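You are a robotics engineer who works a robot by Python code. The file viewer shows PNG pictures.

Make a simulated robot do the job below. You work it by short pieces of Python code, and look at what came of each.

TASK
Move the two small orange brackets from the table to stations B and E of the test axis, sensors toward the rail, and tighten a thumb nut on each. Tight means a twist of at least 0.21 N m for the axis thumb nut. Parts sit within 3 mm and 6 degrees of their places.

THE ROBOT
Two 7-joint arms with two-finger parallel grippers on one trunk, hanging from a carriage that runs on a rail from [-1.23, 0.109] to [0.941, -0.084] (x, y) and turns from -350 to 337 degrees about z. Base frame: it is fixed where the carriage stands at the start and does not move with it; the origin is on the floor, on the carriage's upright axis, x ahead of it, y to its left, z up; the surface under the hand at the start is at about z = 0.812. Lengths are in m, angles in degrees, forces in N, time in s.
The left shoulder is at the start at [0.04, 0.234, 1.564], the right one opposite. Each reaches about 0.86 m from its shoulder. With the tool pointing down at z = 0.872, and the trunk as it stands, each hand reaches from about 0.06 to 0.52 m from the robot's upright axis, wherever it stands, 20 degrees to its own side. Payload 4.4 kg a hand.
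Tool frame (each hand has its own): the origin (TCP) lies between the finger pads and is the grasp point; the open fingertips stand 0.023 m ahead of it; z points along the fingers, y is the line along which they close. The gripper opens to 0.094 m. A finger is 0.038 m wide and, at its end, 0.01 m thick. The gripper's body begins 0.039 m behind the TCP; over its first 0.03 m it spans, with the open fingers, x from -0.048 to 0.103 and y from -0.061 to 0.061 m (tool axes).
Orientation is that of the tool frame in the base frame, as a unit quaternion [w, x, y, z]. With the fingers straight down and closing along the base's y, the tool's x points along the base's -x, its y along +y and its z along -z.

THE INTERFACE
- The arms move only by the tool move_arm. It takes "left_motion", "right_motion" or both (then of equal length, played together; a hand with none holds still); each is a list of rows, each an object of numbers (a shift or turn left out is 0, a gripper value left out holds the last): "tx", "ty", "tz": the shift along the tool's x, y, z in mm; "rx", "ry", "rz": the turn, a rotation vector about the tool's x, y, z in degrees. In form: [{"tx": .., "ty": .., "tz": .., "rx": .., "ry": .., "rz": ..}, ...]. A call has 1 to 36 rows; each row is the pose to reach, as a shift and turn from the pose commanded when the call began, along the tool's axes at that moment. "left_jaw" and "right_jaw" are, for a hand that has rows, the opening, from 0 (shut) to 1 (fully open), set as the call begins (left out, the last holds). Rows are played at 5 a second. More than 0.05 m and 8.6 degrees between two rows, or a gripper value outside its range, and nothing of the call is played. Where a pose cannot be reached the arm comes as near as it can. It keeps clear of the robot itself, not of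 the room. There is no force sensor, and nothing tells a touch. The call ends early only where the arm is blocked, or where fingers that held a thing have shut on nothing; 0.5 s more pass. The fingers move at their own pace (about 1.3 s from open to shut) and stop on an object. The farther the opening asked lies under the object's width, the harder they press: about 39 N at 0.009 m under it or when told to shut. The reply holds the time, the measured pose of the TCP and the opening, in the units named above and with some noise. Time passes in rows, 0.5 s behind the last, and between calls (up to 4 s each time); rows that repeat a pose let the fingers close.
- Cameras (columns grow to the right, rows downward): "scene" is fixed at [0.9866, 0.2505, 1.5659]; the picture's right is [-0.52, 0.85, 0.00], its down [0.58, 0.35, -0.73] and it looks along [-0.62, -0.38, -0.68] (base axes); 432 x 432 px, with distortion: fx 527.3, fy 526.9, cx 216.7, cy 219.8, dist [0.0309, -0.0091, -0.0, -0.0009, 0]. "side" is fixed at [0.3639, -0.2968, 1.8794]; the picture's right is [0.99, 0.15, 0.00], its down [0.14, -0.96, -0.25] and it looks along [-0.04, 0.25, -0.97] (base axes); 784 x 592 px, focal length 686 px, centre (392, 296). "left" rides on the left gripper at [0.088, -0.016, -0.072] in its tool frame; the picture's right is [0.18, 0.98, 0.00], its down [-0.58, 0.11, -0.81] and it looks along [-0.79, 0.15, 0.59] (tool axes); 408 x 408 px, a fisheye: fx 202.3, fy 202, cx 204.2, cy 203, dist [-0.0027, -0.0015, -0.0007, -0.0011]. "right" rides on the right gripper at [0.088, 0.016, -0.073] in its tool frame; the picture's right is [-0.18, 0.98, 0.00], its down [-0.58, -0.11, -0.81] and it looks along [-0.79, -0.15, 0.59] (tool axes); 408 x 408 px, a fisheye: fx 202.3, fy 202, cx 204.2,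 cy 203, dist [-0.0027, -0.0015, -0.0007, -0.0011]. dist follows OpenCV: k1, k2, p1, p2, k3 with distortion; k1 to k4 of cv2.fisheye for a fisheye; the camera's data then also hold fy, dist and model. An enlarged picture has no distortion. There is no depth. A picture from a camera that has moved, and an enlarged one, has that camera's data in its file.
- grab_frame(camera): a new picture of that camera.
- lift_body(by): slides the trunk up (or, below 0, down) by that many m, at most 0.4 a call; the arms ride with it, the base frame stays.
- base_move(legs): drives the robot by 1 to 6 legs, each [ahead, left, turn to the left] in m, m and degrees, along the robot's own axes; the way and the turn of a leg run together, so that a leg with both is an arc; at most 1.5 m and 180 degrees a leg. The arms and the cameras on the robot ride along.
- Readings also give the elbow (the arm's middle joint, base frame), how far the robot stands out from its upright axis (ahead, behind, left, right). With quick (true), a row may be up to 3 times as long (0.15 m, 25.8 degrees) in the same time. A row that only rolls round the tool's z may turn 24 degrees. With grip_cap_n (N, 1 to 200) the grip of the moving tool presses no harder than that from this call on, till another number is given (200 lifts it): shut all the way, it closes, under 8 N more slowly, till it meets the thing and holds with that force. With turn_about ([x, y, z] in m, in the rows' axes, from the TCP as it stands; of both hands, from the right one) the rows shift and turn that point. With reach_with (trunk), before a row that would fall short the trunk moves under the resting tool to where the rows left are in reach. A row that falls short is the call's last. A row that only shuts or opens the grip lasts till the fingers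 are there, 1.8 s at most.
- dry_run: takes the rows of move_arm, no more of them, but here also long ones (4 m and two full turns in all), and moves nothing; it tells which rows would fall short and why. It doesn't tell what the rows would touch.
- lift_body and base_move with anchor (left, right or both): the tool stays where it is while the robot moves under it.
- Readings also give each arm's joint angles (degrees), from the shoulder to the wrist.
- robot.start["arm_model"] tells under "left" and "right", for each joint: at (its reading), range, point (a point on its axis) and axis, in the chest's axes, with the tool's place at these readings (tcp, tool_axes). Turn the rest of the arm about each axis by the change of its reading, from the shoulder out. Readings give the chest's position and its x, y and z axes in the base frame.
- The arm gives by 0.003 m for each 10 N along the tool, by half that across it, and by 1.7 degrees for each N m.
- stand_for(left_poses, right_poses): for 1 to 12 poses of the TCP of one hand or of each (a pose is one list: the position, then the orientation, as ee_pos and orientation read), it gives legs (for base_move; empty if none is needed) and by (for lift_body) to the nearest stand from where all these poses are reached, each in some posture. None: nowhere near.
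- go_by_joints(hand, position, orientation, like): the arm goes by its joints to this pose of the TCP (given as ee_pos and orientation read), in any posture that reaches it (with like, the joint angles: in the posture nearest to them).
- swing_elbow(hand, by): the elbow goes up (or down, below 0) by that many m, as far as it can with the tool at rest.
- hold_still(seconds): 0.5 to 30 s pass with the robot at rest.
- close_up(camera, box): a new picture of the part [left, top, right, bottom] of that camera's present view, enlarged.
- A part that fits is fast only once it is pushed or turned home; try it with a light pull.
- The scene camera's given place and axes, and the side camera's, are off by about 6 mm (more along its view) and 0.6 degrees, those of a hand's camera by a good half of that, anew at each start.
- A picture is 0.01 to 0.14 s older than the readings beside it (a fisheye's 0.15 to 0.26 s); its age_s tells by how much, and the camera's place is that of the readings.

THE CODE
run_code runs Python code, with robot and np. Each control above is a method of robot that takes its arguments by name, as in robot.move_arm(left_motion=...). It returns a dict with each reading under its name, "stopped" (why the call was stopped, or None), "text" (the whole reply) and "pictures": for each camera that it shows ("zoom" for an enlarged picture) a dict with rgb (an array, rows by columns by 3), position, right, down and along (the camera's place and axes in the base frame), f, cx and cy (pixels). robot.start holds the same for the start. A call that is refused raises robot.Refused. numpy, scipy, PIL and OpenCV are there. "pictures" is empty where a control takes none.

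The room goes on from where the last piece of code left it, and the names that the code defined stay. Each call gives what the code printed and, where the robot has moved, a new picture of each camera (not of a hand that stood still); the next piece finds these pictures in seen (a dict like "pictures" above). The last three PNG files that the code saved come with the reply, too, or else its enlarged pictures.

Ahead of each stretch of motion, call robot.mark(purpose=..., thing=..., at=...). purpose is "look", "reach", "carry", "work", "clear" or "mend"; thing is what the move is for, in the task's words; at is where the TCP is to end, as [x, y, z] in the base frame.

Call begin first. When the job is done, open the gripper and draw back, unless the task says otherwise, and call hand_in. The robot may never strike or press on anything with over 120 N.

Request:
begin()

```text
The code runs in /workdir/runs/start0.
time: 0.0
left_ee_pos: [0.4708, 0.1774, 1.1075]
left_orientation: [0.0, 0.0, 1.0, 0.0]
left_gripper_width: 0.0942
left_joint angles: [28.0, 27.4, -47.5, 93.9, 38.5, -94.1, 43.4]
left_elbow: [0.2198, 0.384, 1.27]
right_ee_pos: [0.5345, -0.3185, 1.1317]
right_orientation: [0.0, 0.0, 1.0, 0.0]
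right_gripper_width: 0.0939
right_joint angles: [33.6, 36.7, -41.4, 82.5, 47.7, -89.9, 26.5]
right_elbow: [0.2294, -0.4403, 1.3174]
trunk travel left (down, up): [-0.701, 0.069]
robot x, y, heading: [-0.001, 0.001, 0.1]
stands out: [0.586, 0.094, 0.469, 0.526]
chest position: [0.0005, -0.0006, 1.5626]
chest axes: [[1.0, 0.0, 0.0], [0.0, 1.0, 0.0], [0.0, 0.0, 1.0]]
at 0 s; pictures: scene, right, left, side
```

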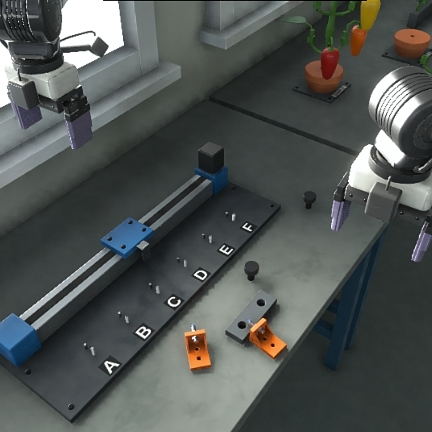

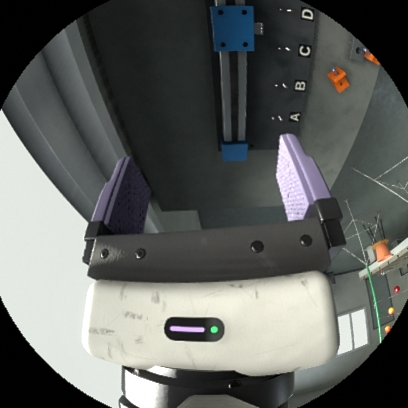

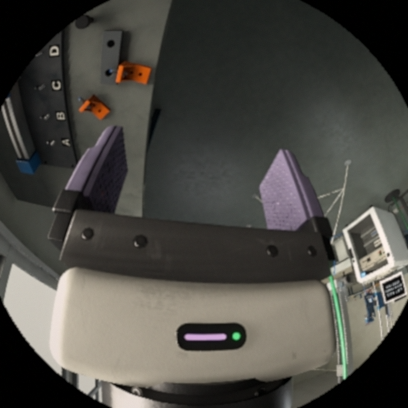

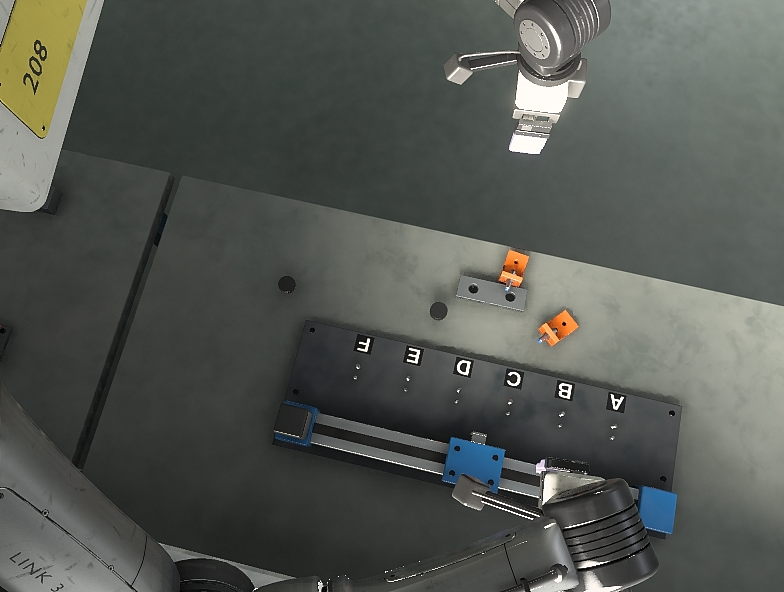

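```python
import json, cv2
from PIL import Image
s=robot.start
print(s.keys())
print(s['arm_model'])
for k,p in s['pictures'].items():
    print(k,{a:b for a,b in p.items() if a!='rgb'})
Z={}
def cu(name,cam,box):
    r=robot.close_up(camera=cam,box=box)
    p=r['pictures']['zoom']; Z[name]=p
    Image.fromarray(p['rgb']).save(name+'.png')
    print(name,p['rgb'].shape,{a:b for a,b in p.items() if a!='rgb'})
    return p
cu('s1','side',[450,235,590,365])
cu('c1','scene',[170,270,300,400])
cu('c2','scene',[70,270,180,380])
```

```text
dict_keys(['stopped', 'text', 'time', 'left_ee_pos', 'left_orientation', 'left_gripper_width', 'left_joint angles', 'left_elbow', 'right_ee_pos', 'right_orientation', 'right_gripper_width', 'right_joint angles', 'right_elbow', 'trunk travel left (down, up)', 'robot x, y, heading', 'stands out', 'chest position', 'chest axes', 'pictures', 'arm_model'])
{'left': {'at': [28.0, 27.36, -47.52, 93.94, 38.46, -94.12, 43.4], 'range': [[-66.0, 170.0], [-23.0, 147.0], [-147.0, 147.0], [2.0, 144.0], [-164.0, 164.0], [-115.0, 115.0], [-172.0, 172.0]], 'point': [[0.04, 0.1614, 0.0], [0.04, 0.2343, 0.0], [0.0868, 0.286, -0.0881], [0.2198, 0.386, -0.2931], [0.3099, 0.3275, -0.3101], [0.4703, 0.1759, -0.2942], [0.4703, 0.1759, -0.3492]], 'axis': [[0.0, -1.0, 0.0], [0.883, 0.0, 0.4694], [-0.4169, -0.4596, 0.7842], [-0.5056, -0.5997, -0.6203], [-0.7249, 0.6851, -0.0716], [-0.6869, -0.7268, 0.0001], [0.0003, -0.0001, 1.0]], 'slides': [False, False, False, False, False, False, False], 'tcp': [0.4703, 0.1759, -0.4562], 'tool_axes': [[-1.0, -0.0003, 0.0003], [-0.0003, 1.0, 0.0001], [-0.0003, 0.0001, -1.0]]}, 'right': {'at': [33.61, 36.75, -41.39, 82.46, 47.67, -89.86, 26.52], 'range': [[-66.0, 170.0], [-23.0, 147.0], [-147.0, 147.0], [2.0, 144.0], [-164.0, 164.0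], [-115.0, 115.0], [-172.0, 172.0]], 'point': [[0.04, -0.1614, 0.0], [0.04, -0.2344, 0.0], [0.0898, -0.3016, -0.075], [0.2325, -0.4419, -0.2472], [0.336, -0.416, -0.2685], [0.534, -0.3172, -0.269], [0.534, -0.3172, -0.324]], 'axis': [[0.0, -1.0, 0.0], [-0.8328, 0.0, -0.5535], [0.4435, -0.5983, -0.6673], [0.3022, -0.6011, 0.7398], [0.8947, 0.4467, -0.0024], [0.4467, -0.8947, 0.0007], [0.0003, -0.0007, -1.0]], 'slides': [False, False, False, False, False, False, False], 'tcp': [0.534, -0.3173, -0.431], 'tool_axes': [[-1.0, -0.0003, -0.0003], [-0.0003, 1.0, -0.0007], [0.0003, -0.0007, -1.0]]}}
scene {'position': array([0.9866, 0.2505, 1.5659]), 'right': array([-0.5191,  0.8547,  0.    ]), 'down': array([ 0.5844,  0.3549, -0.7297]), 'along': array([-0.6237, -0.3788, -0.6838]), 'f': 527.3, 'cx': 216.7, 'cy': 219.8, 'fy': 526.9, 'dist': array([ 0.0309, -0.0091, -0.    , -0.0009,  0.    ]), 'model': 'radial', 'age_s': 0.063}
right {'position': array([ 0.4473, -0.3007,  1.2046]), 'right': array([ 0.1845,  0.9829, -0.0024]), 'down': array([ 0.5819, -0.1072,  0.8061]), 'along': array([ 0.792 , -0.1501, -0.5917]), 'f': 202.3, 'cx': 204.2, 'cy': 203.0, 'fy': 202.0, 'dist': array([-0.0027, -0.0015, -0.0007, -0.0011]), 'model': 'fisheye', 'age_s': 0.2}
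left {'position': array([0.3825, 0.1597, 1.1799]), 'right': array([-0.1853,  0.9827, -0.0011]), 'down': array([0.5812, 0.1105, 0.8062]), 'along': array([ 0.7924,  0.1487, -0.5916]), 'f': 202.3, 'cx': 204.2, 'cy': 203.0, 'fy': 202.0, 'dist': array([-0.0027, -0.0015, -0.0007, -0.0011]), 'model': 'fisheye', 'age_s': 0.177}
side {'position': array([ 0.3639, -0.2968,  1.8794]), 'right': array([0.9893, 0.1458, 0.    ]), 'down': array([ 0.1412, -0.9577, -0.2507]), 'along': array([-0.0366,  0.2481, -0.9681]), 'f': 685.9, 'cx': 392.0, 'cy': 296.0, 'age_s': 0.078}
s1 (592, 784, 3) {'position': array([ 0.3639, -0.2968,  1.8794]), 'right': array([0.9893, 0.1458, 0.    ]), 'down': array([ 0.1412, -0.9577, -0.2507]), 'along': array([-0.0366,  0.2481, -0.9681]), 'f': 3123.4, 'cx': -190.9, 'cy': 277.8, 'age_s': 0.078}
c1 (432, 432, 3) {'position': array([0.9866, 0.2505, 1.5659]), 'right': array([-0.5191,  0.8547,  0.    ]), 'down': array([ 0.5844,  0.3549, -0.7297]), 'along': array([-0.6237, -0.3788, -0.6838]), 'f': 1753.7, 'cx': 155.1, 'cy': -166.4, 'age_s': 0.063}
c2 (432, 432, 3) {'position': array([0.9866, 0.2505, 1.5659]), 'right': array([-0.5191,  0.8547,  0.    ]), 'down': array([ 0.5844,  0.3549, -0.7297]), 'along': array([-0.6237, -0.3788, -0.6838]), 'f': 2074.3, 'cx': 575.4, 'cy': -197.0, 'age_s': 0.063}
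at 0 s; pictures: s1.png, c1.png, c2.png
```

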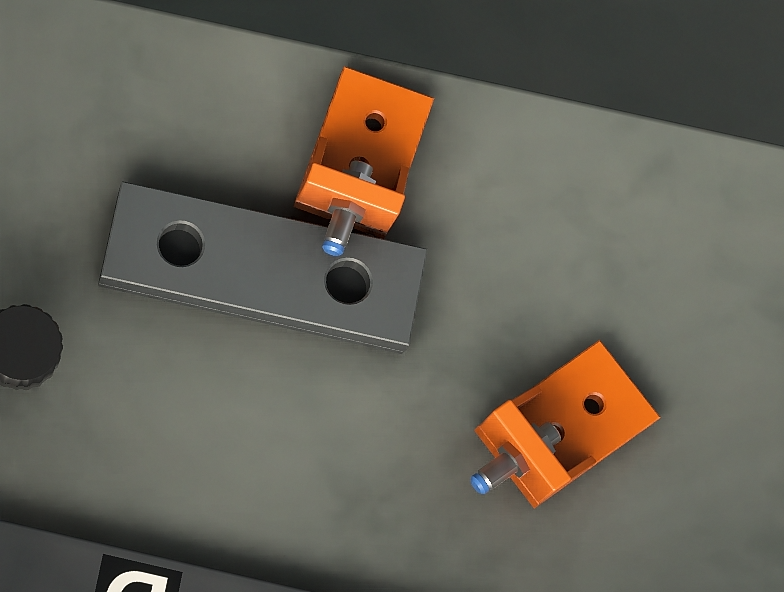

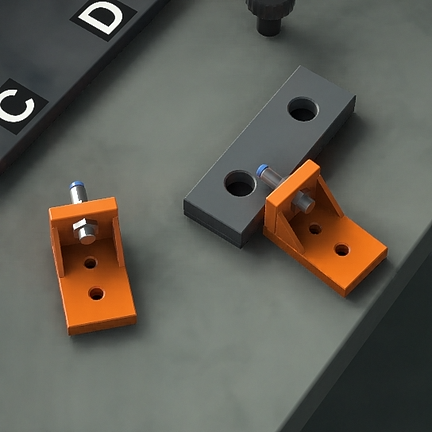

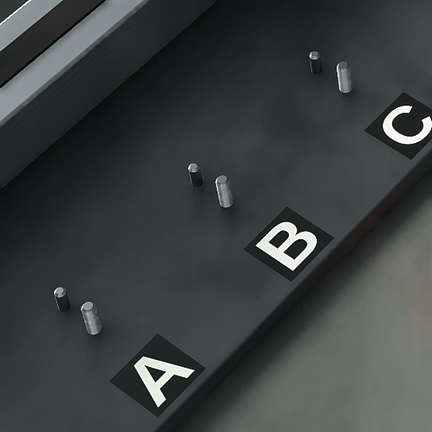

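```python
cu('c3','scene',[222,242,294,314])
cu('c4','scene',[274,165,346,237])
cu('c5','scene',[185,195,265,275])
```

```text
c3 (432, 432, 3) {'position': array([0.9866, 0.2505, 1.5659]), 'right': array([-0.5191,  0.8547,  0.    ]), 'down': array([ 0.5844,  0.3549, -0.7297]), 'along': array([-0.6237, -0.3788, -0.6838]), 'f': 3164.8, 'cx': -31.9, 'cy': -133.2, 'age_s': 0.063}
c4 (432, 432, 3) {'position': array([0.9866, 0.2505, 1.5659]), 'right': array([-0.5191,  0.8547,  0.    ]), 'down': array([ 0.5844,  0.3549, -0.7297]), 'along': array([-0.6237, -0.3788, -0.6838]), 'f': 3164.8, 'cx': -343.6, 'cy': 328.7, 'age_s': 0.063}
c5 (432, 432, 3) {'position': array([0.9866, 0.2505, 1.5659]), 'right': array([-0.5191,  0.8547,  0.    ]), 'down': array([ 0.5844,  0.3549, -0.7297]), 'along': array([-0.6237, -0.3788, -0.6838]), 'f': 2847.0, 'cx': 171.0, 'cy': 133.9, 'age_s': 0.063}
at 0 s; pictures: c3.png, c4.png, c5.png
```

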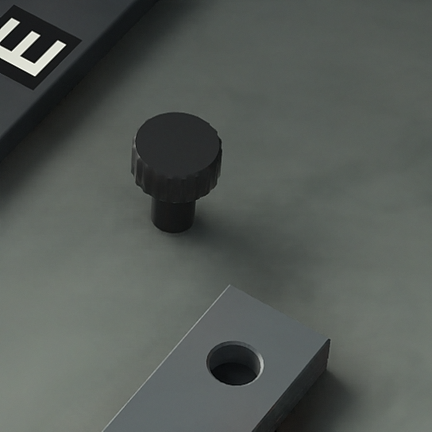

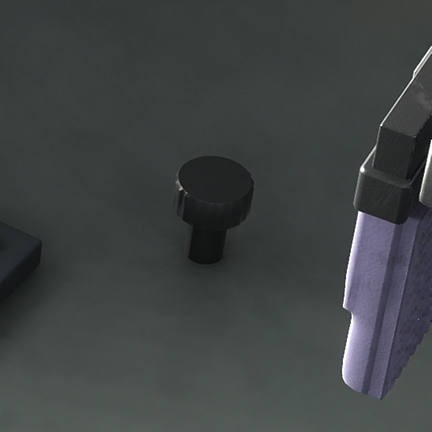

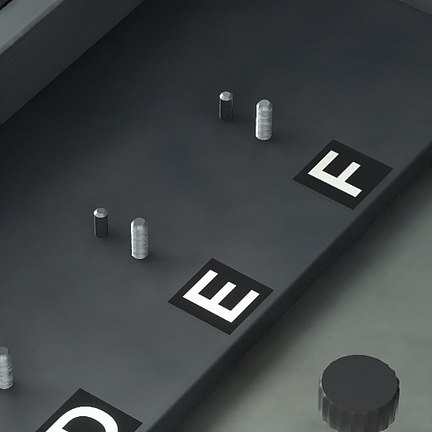

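```python
cu('s2','side',[500,360,631,459])
cu('s3','side',[345,320,476,419])
cu('s4','side',[270,240,460,380])
```

```text
s2 (592, 784, 3) {'position': array([ 0.3639, -0.2968,  1.8794]), 'right': array([0.9893, 0.1458, 0.    ]), 'down': array([ 0.1412, -0.9577, -0.2507]), 'along': array([-0.0366,  0.2481, -0.9681]), 'f': 4101.4, 'cx': -645.5, 'cy': -382.7, 'age_s': 0.078}
s3 (592, 784, 3) {'position': array([ 0.3639, -0.2968,  1.8794]), 'right': array([0.9893, 0.1458, 0.    ]), 'down': array([ 0.1412, -0.9577, -0.2507]), 'along': array([-0.0366,  0.2481, -0.9681]), 'f': 4101.4, 'cx': 281.4, 'cy': -143.5, 'age_s': 0.078}
s4 (592, 784, 3) {'position': array([ 0.3639, -0.2968,  1.8794]), 'right': array([0.9893, 0.1458, 0.    ]), 'down': array([ 0.1412, -0.9577, -0.2507]), 'along': array([-0.0366,  0.2481, -0.9681]), 'f': 2830.1, 'cx': 503.4, 'cy': 238.2, 'age_s': 0.078}
at 0 s; pictures: s2.png, s3.png, s4.png
```

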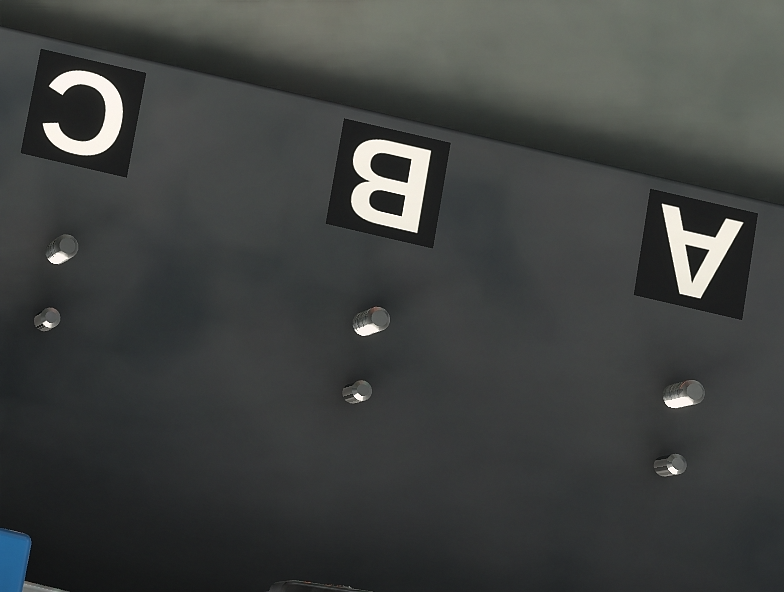

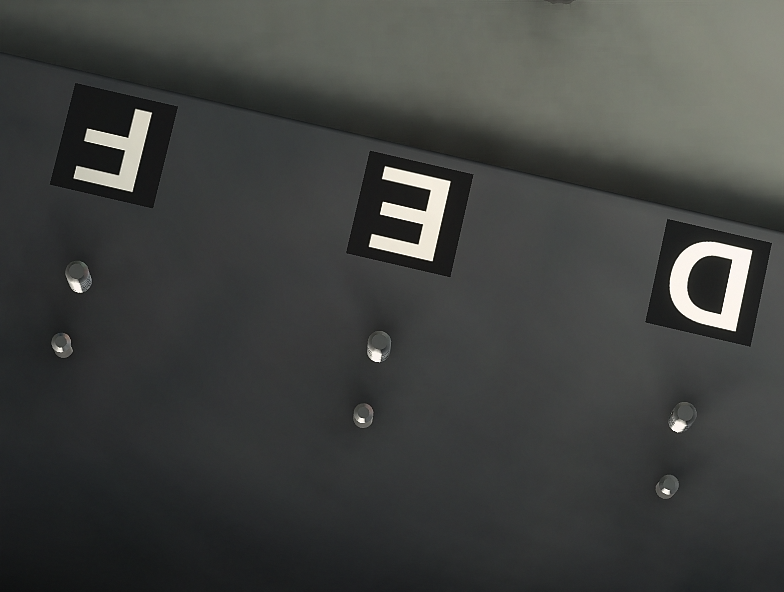

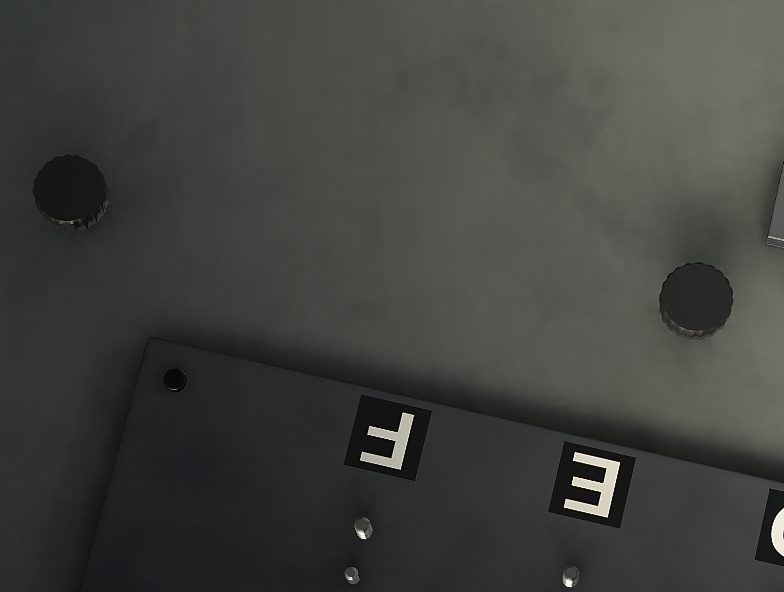

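```python
from scipy.spatial.transform import Rotation as Rot
from scipy.optimize import least_squares
np.set_printoptions(precision=4,suppress=True,linewidth=160)
def camR(p):
    M=np.array([p['right'],p['down'],p['along']]).T
    u,_,vt=np.linalg.svd(M); return u@vt
def ray(p,uv):
    d=np.array([(uv[0]-p['cx'])/p['f'],(uv[1]-p['cy'])/p.get('fy',p['f']),1.])
    if p.get('model')=='fisheye':
        r=np.hypot(d[0],d[1]); k=p['dist']; th=r
        for _ in range(20): th=r/(1+k[0]*th**2+k[1]*th**4+k[2]*th**6+k[3]*th**8)
        d=np.array([np.sin(th)*d[0]/r,np.sin(th)*d[1]/r,np.cos(th)])
    elif p.get('model')=='radial':
        q=cv2.undistortPoints(np.array([[d[:2]]]),np.eye(3),p['dist'])[0,0]; d=np.array([q[0],q[1],1])
    d=camR(p)@d
    return np.array(p['position']),d/np.linalg.norm(d)
def proj(p,X):
    c=(np.atleast_2d(X)-p['position'])@camR(p)
    if p.get('model')=='fisheye':
        r=np.hypot(c[:,0],c[:,1]); th=np.arctan2(r,c[:,2]); k=p['dist']
        td=th*(1+k[0]*th**2+k[1]*th**4+k[2]*th**6+k[3]*th**8); xy=c[:,:2]*(td/r)[:,None]
    else:
        xy=c[:,:2]/c[:,2:]
        if p.get('model')=='radial':
            xy=cv2.projectPoints(c,np.zeros(3),np.zeros(3),np.eye(3),p['dist'])[0][:,0]
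    return (xy*[p['f'],p.get('fy',p['f'])]+[p['cx'],p['cy']]).squeeze()
def onz(p,uv,z):
    o,d=ray(p,uv); return o+d*(z-o[2])/d[2]
def tri(*obs):
    A=np.zeros((3,3));b=np.zeros(3);rs=[]
    for n,uv in obs:
        o,d=ray(Z[n] if isinstance(n,str) else n,uv); P=np.eye(3)-np.outer(d,d); A+=P;b+=P@o; rs.append((o,P))
    X=np.linalg.solve(A,b); return X,np.array([np.linalg.norm(P@(X-o))*1000 for o,P in rs])
print('studB',tri(('s2',(378,319)),('c2',(223,179))))
print('pinB',tri(('s2',(361,390)),('c2',(193,167))))
print('studA',tri(('s2',(693,392)),('c2',(88,306))))
print('studE',tri(('s3',(379,342)),('c5',(139,222))))
print('pinE',tri(('s3',(363,412)),('c5',(100,211))))
print('studF',tri(('s3',(77,272)),('c5',(264,103))))
print('nut1',tri(('s4',(696,298)),('c3',(176,145))))
print('nut2',tri(('s4',(69,188)),('c4',(215,179))))
print('b1 hole',tri(('s1',(594,403)),('c1',(96,293))))
print('b1 c1',tri(('s1',(600,341)),('c1',(136,315))))
print('b1 c2',tri(('s1',(660,417)),('c1',(68,326))))
print('b1 t1',tri(('s1',(511,401)),('c1',(117,208))))
print('b1 t2',tri(('s1',(570,478)),('c1',(50,219))))
print('b2 hole',tri(('s1',(375,121)),('c1',(342,249))))
print('b2 c1',tri(('s1',(345,68)),('c1',(388,247))))
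print('b2 c2',tri(('s1',(434,98)),('c1',(344,289))))
cu('l1','left',[70,50,160,140])
cu('r1','right',[265,35,365,135])
cu('l2','left',[20,40,110,150])
```

```text
studB (array([ 0.6033, -0.1677,  0.8311]), array([5.5041, 5.5041]))
pinB (array([ 0.602 , -0.1857,  0.8258]), array([5.1313, 5.1313]))
studA (array([ 0.6829, -0.1747,  0.8319]), array([5.3239, 5.3239]))
studE (array([ 0.3645, -0.1471,  0.8289]), array([5.2848, 5.2848]))
pinE (array([ 0.363 , -0.165 ,  0.8242]), array([5.2129, 5.2129]))
studF (array([ 0.2849, -0.1403,  0.8286]), array([5.4589, 5.4589]))
nut1 (array([ 0.3973, -0.0378,  0.8349]), array([4.719, 4.719]))
nut2 (array([ 0.1537, -0.029 ,  0.834 ]), array([5.2699, 5.2699]))
b1 hole (array([ 0.5988, -0.0243,  0.8113]), array([4.5315, 4.5315]))
b1 c1 (array([ 0.599 , -0.0013,  0.8109]), array([4.8061, 4.8061]))
b1 c2 (array([ 0.6217, -0.0259,  0.812 ]), array([4.7568, 4.7568]))
b1 t1 (array([ 0.5652, -0.0333,  0.8347]), array([4.9388, 4.9388]))
b1 t2 (array([ 0.5876, -0.0576,  0.835 ]), array([4.408, 4.408]))
b2 hole (array([0.5131, 0.0677, 0.8107]), array([4.3819, 4.3819]))
b2 c1 (array([0.5002, 0.0866, 0.8105]), array([4.8468, 4.8468]))
b2 c2 (array([0.5332, 0.0792, 0.811 ]), array([4.2093, 4.2093]))
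l1 (408, 408, 3) {'position': array([0.3825, 0.1597, 1.1799]), 'right': array([-0.1853,  0.9827, -0.0011]), 'down': array([0.5812, 0.1105, 0.8062]), 'along': array([ 0.7924,  0.1487, -0.5916]), 'f': 464.5, 'cx': 502.6, 'cy': 560.2, 'age_s': 0.177}
r1 (408, 408, 3) {'position': array([ 0.4473, -0.3007,  1.2046]), 'right': array([ 0.1845,  0.9829, -0.0024]), 'down': array([ 0.5819, -0.1072,  0.8061]), 'along': array([ 0.792 , -0.1501, -0.5917]), 'f': 224.0, 'cx': -72.5, 'cy': 480.1, 'age_s': 0.2}
l2 (408, 408, 3) {'position': array([0.3825, 0.1597, 1.1799]), 'right': array([-0.1853,  0.9827, -0.0011]), 'down': array([0.5812, 0.1105, 0.8062]), 'along': array([ 0.7924,  0.1487, -0.5916]), 'f': 220.1, 'cx': 471.8, 'cy': 471.8, 'age_s': 0.177}
at 0 s; pictures: l1.png, r1.png, l2.png
```

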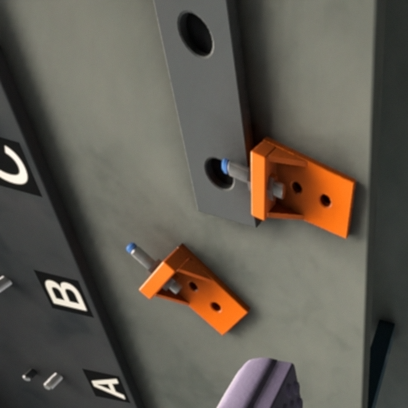

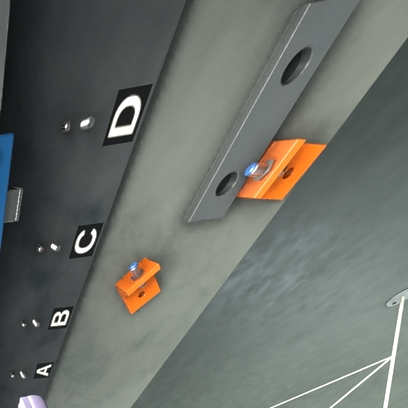

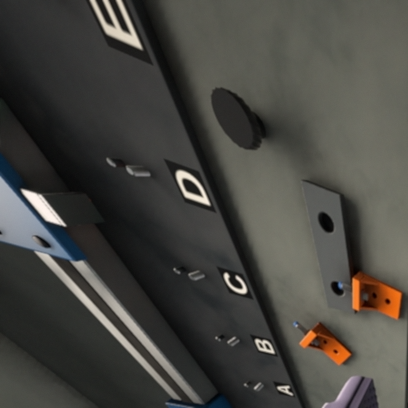

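```python
for i in range(4):
    r=robot.grab_frame(camera='left'); p=r['pictures']['left']
    print(list(r.keys()) if i==0 else '',p['position'],p['right'],p['along'],p['age_s'])
print(r['text'])
def Rdown(h):  # tool down, tool x at heading h (deg)
    h=np.radians(h); x=np.array([np.cos(h),np.sin(h),0]); z=np.array([0,0,-1.]); return np.array([x,np.cross(z,x),z]).T
def quat(R):
    q=Rot.from_matrix(R).as_quat(); return [float(q[3]),*map(float,q[:3])]
def q2R(q): return Rot.from_quat([*q[1:],q[0]]).as_matrix()
P={'b1':[0.585,-0.037,0.835]+quat(Rdown(43)),'b2':[0.51,0.05,0.835]+quat(Rdown(77)),'B':[0.602,-0.186,0.845]+quat(Rdown(85)),'E':[0.363,-0.165,0.845]+quat(Rdown(85)),
'n1':[0.397,-0.038,0.85]+quat(Rdown(180)),'n2':[0.154,-0.029,0.85]+quat(Rdown(180))}
for keys in (['b1','b2','B','E'],['b1','b2','B','E','n1'],list(P)):
    for h in ('left','right'):
        try:
            r=robot.stand_for(**{h+'_poses':[P[k] for k in keys]}); print(h,keys,r['text'])
        except Exception as e: print(h,e)
```

```text
['stopped', 'text', 'taken', 'pictures'] [0.3825 0.1597 1.1799] [-0.1853  0.9827 -0.0011] [ 0.7924  0.1487 -0.5916] 0.177
 [0.3825 0.1597 1.1799] [-0.1853  0.9827 -0.0011] [ 0.7924  0.1487 -0.5916] 0.177
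 [0.3825 0.1597 1.1799] [-0.1853  0.9827 -0.0011] [ 0.7924  0.1487 -0.5916] 0.177
 [0.3825 0.1597 1.1799] [-0.1853  0.9827 -0.0011] [ 0.7924  0.1487 -0.5916] 0.177
taken
left ['b1', 'b2', 'B', 'E'] legs: [[0.2662, -0.0237, 0.0]]
by: -0.3
right ['b1', 'b2', 'B', 'E'] legs: [[0.0463, -0.0041, 0.0]]
by: -0.4
left ['b1', 'b2', 'B', 'E', 'n1'] legs: [[0.2662, -0.0237, 0.0]]
by: -0.3
right ['b1', 'b2', 'B', 'E', 'n1'] legs: [[0.0463, -0.0041, 0.0]]
by: -0.4
left ['b1', 'b2', 'B', 'E', 'n1', 'n2'] legs: [[0.2662, -0.0237, 0.0]]
by: -0.3
right ['b1', 'b2', 'B', 'E', 'n1', 'n2'] legs: [[0.0265, -0.0024, 0.0], [0.0, 0.0, 15.0]]
by: -0.3
at 0 s; pictures: scene, side
```

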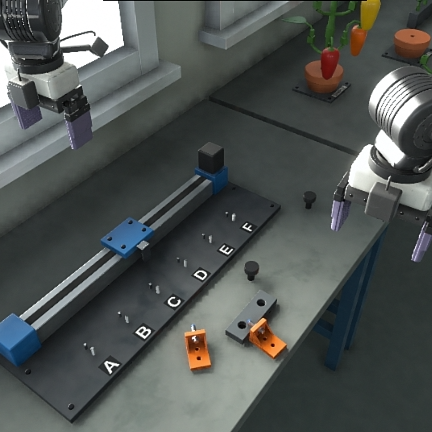

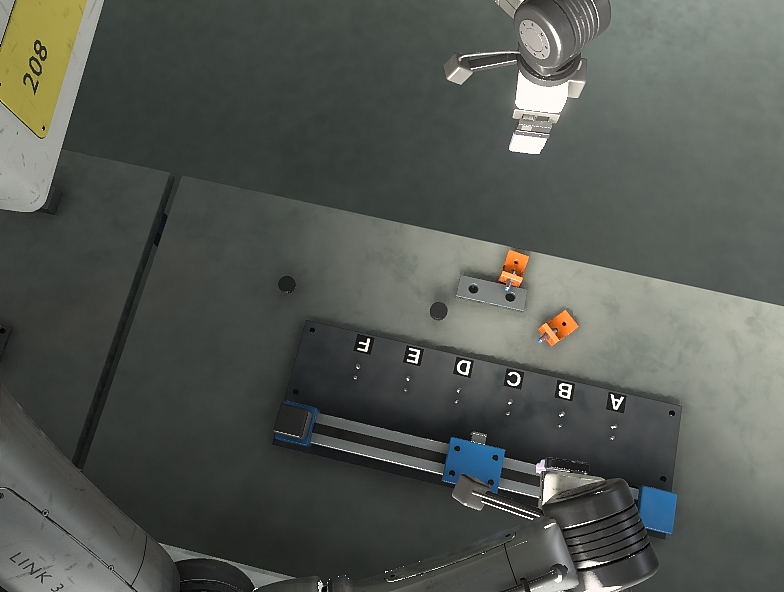

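```python
def show(name,scale=2,pts=None,out=None,box=None,gamma=1.0,lines=None):
    im=Z[name]['rgb'] if isinstance(name,str) else name['rgb']
    if gamma!=1: im=(255*(im/255.)**gamma).astype(np.uint8)
    x0=y0=0
    if box: x0,y0=box[:2]; im=im[box[1]:box[3],box[0]:box[2]]
    im=cv2.resize(im,None,fx=scale,fy=scale,interpolation=cv2.INTER_CUBIC)
    T=lambda q:tuple(int(round(((a-b+0.5)*scale-0.5)*16)) for a,b in zip(q,(x0,y0)))
    if pts is not None:
        for q in np.atleast_2d(pts): cv2.circle(im,T(q),24,(0,255,0),-1,cv2.LINE_AA,4)
    if lines is not None:
        for L in lines:
            for a,b in zip(L[:-1],L[1:]): cv2.line(im,T(a),T(b),(0,255,255),1,cv2.LINE_AA,4)
    Image.fromarray(im).save((out or name+'_x')+'.png')
def cu(name,cam,box,save=False):
    r=robot.close_up(camera=cam,box=[float(b) for b in box])
    p=r['pictures']['zoom']; p['cam']=cam; Z[name]=p
    if save: Image.fromarray(p['rgb']).save(name+'.png')
    return p
cu('cb1','scene',[162,312,234,384]); show('cb1')
cu('cb2','scene',[230,300,302,372]); show('cb2')
cu('lb2','left',[105,52,155,102]); show('lb2')
```

```text
at 0 s; pictures: cb1_x.png, cb2_x.png, lb2_x.png
```

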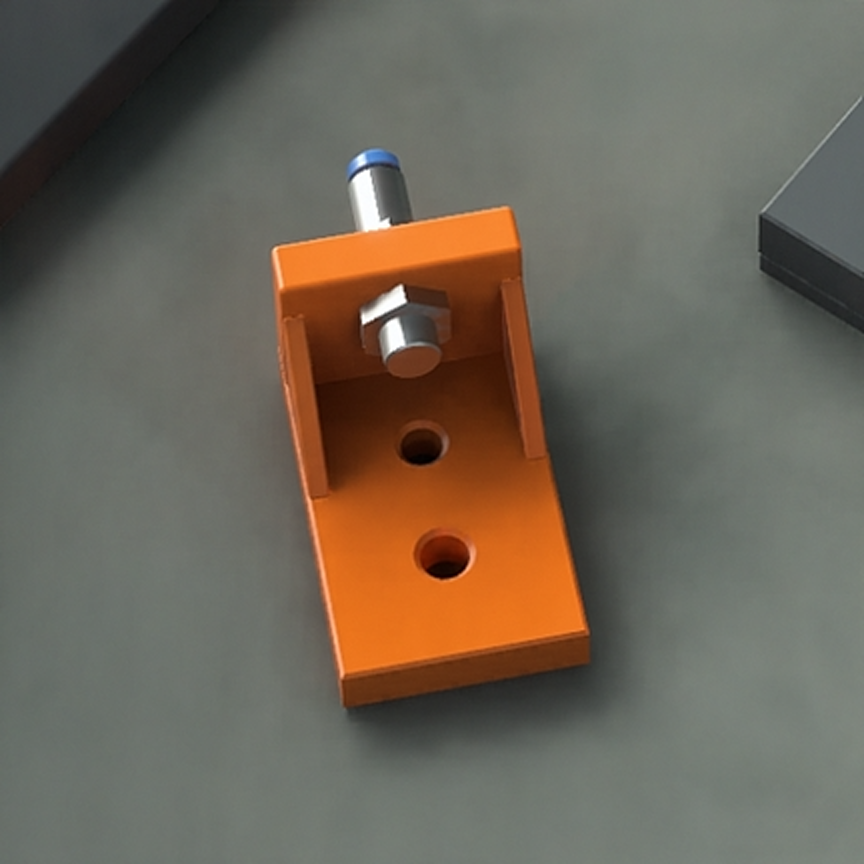

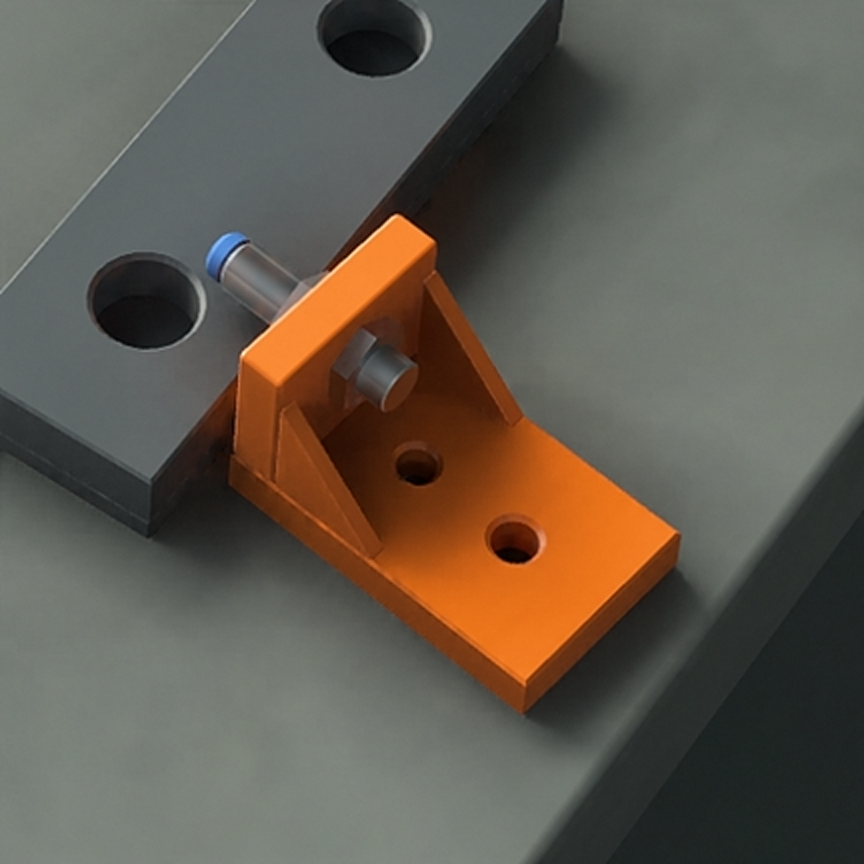

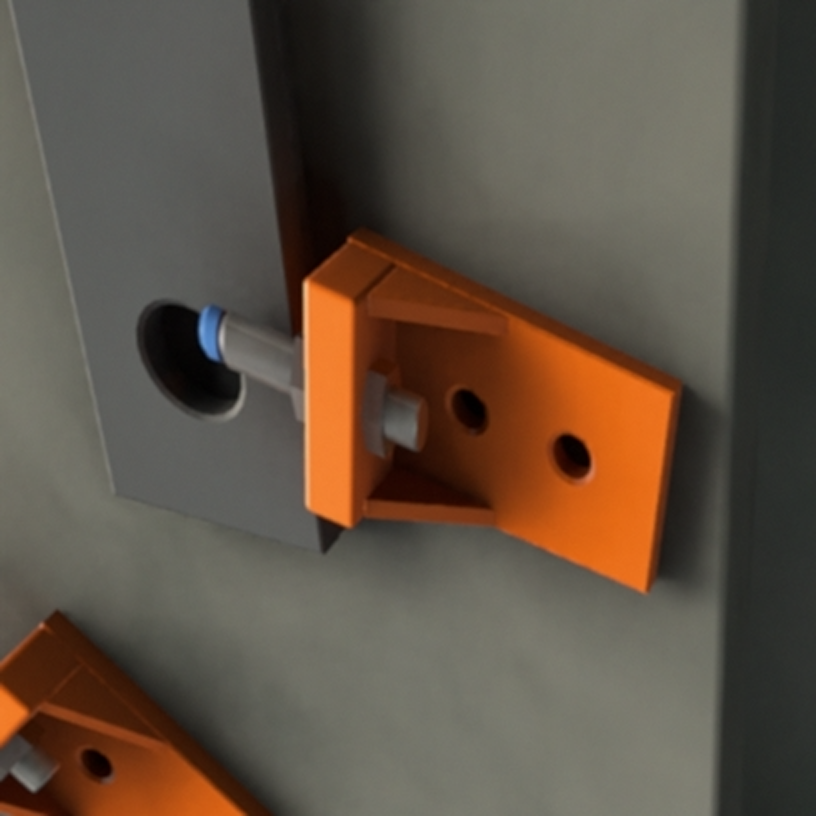

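```python
cu('sb','side',[470,248,601,347]); show('sb',1.5)
cu('lb1','left',[74,85,114,125]); show('lb1')
cu('rb1','right',[318,60,358,100]); show('rb1')
```

```text
at 0 s; pictures: sb_x.png, lb1_x.png, rb1_x.png
```

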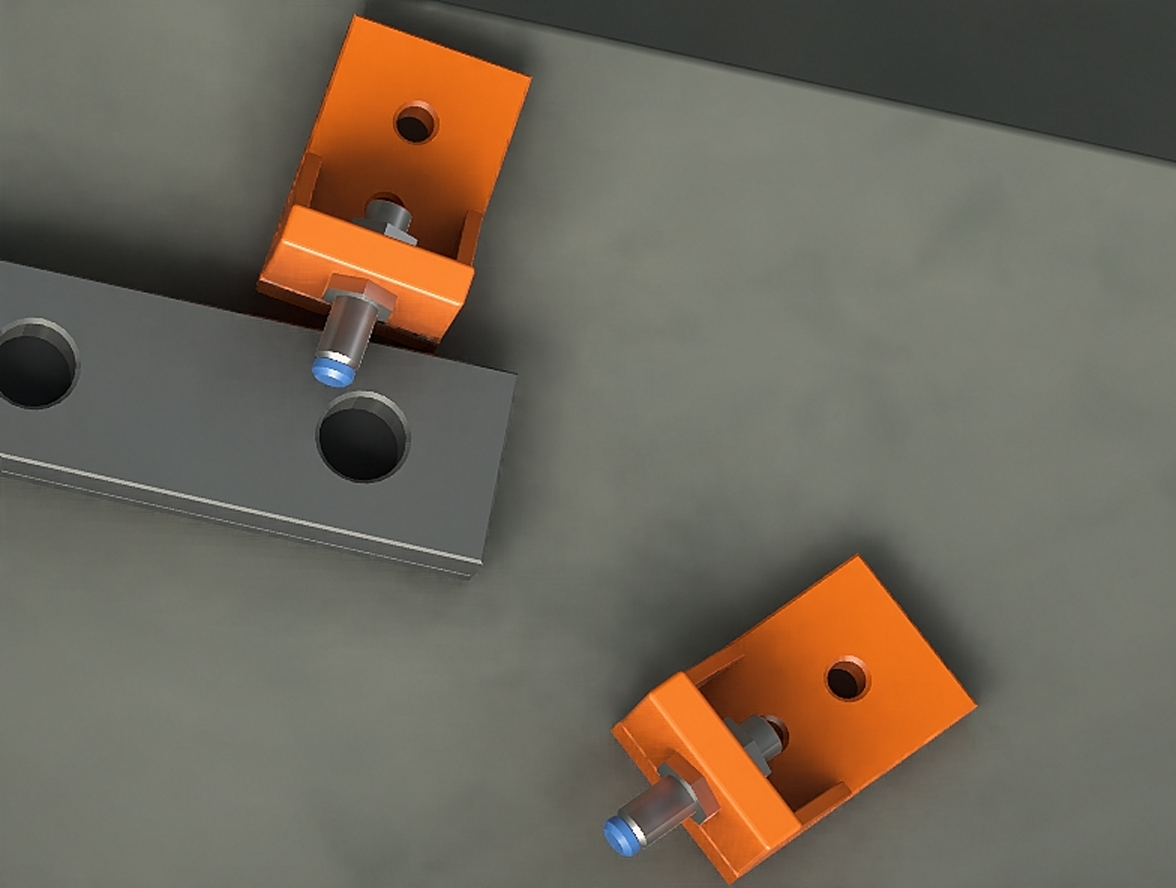

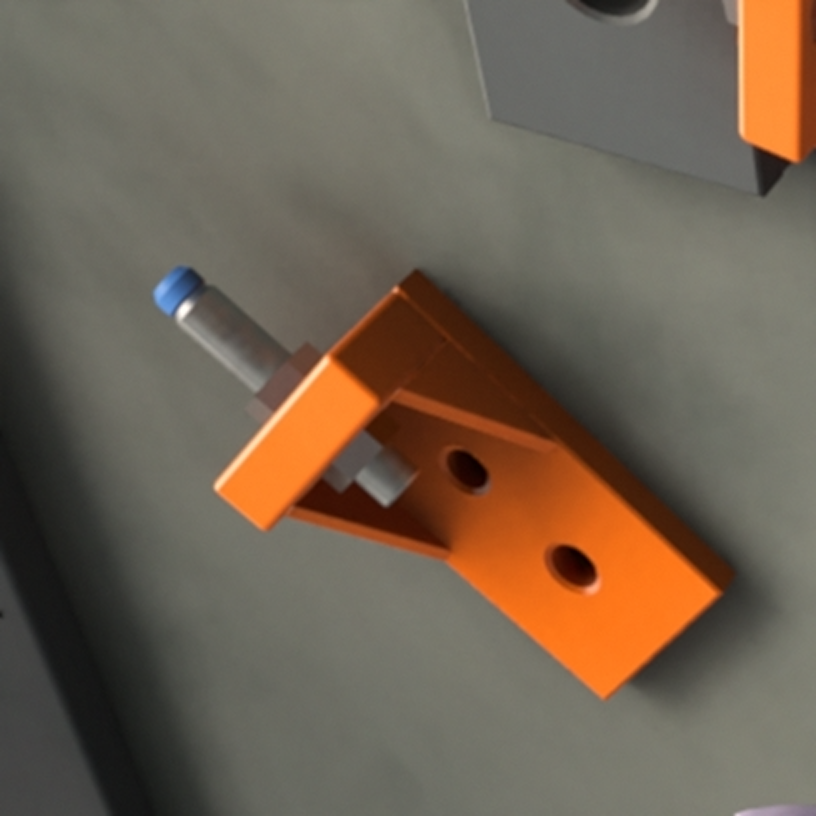

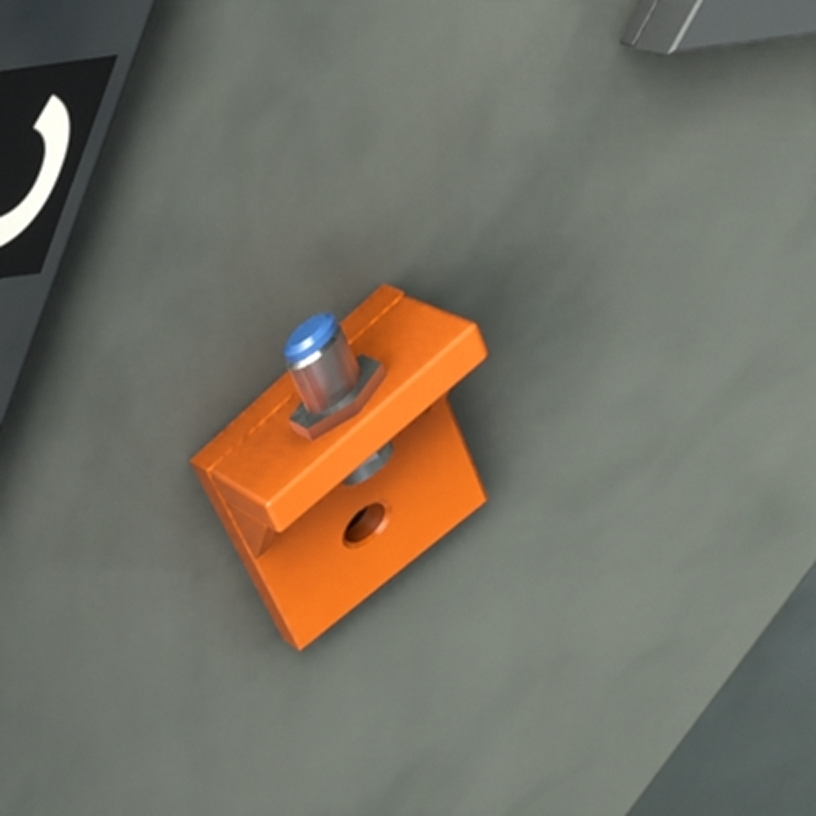

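```python
def around(cam,X,half,name,pic=None):
    p=pic or robot.grab_frame(camera=cam)['pictures'][cam]
    u,v=proj(p,X); H,W=p['rgb'].shape[:2]; hv=half*H/W
    return cu(name,cam,[max(0,round(u-half)),max(0,round(v-hv)),min(W,round(u+half)),min(H,round(v+hv))])
around('left',[0.6,-0.15,0.82],40,'lB'); show('lB',gamma=0.7)
around('right',[0.6,-0.15,0.82],44,'rB'); show('rB',gamma=0.7)
around('left',[0.42,-0.10,0.82],32,'lD'); show('lD',gamma=0.7)
```

```text
at 0 s; pictures: lB_x.png, rB_x.png, lD_x.png
```

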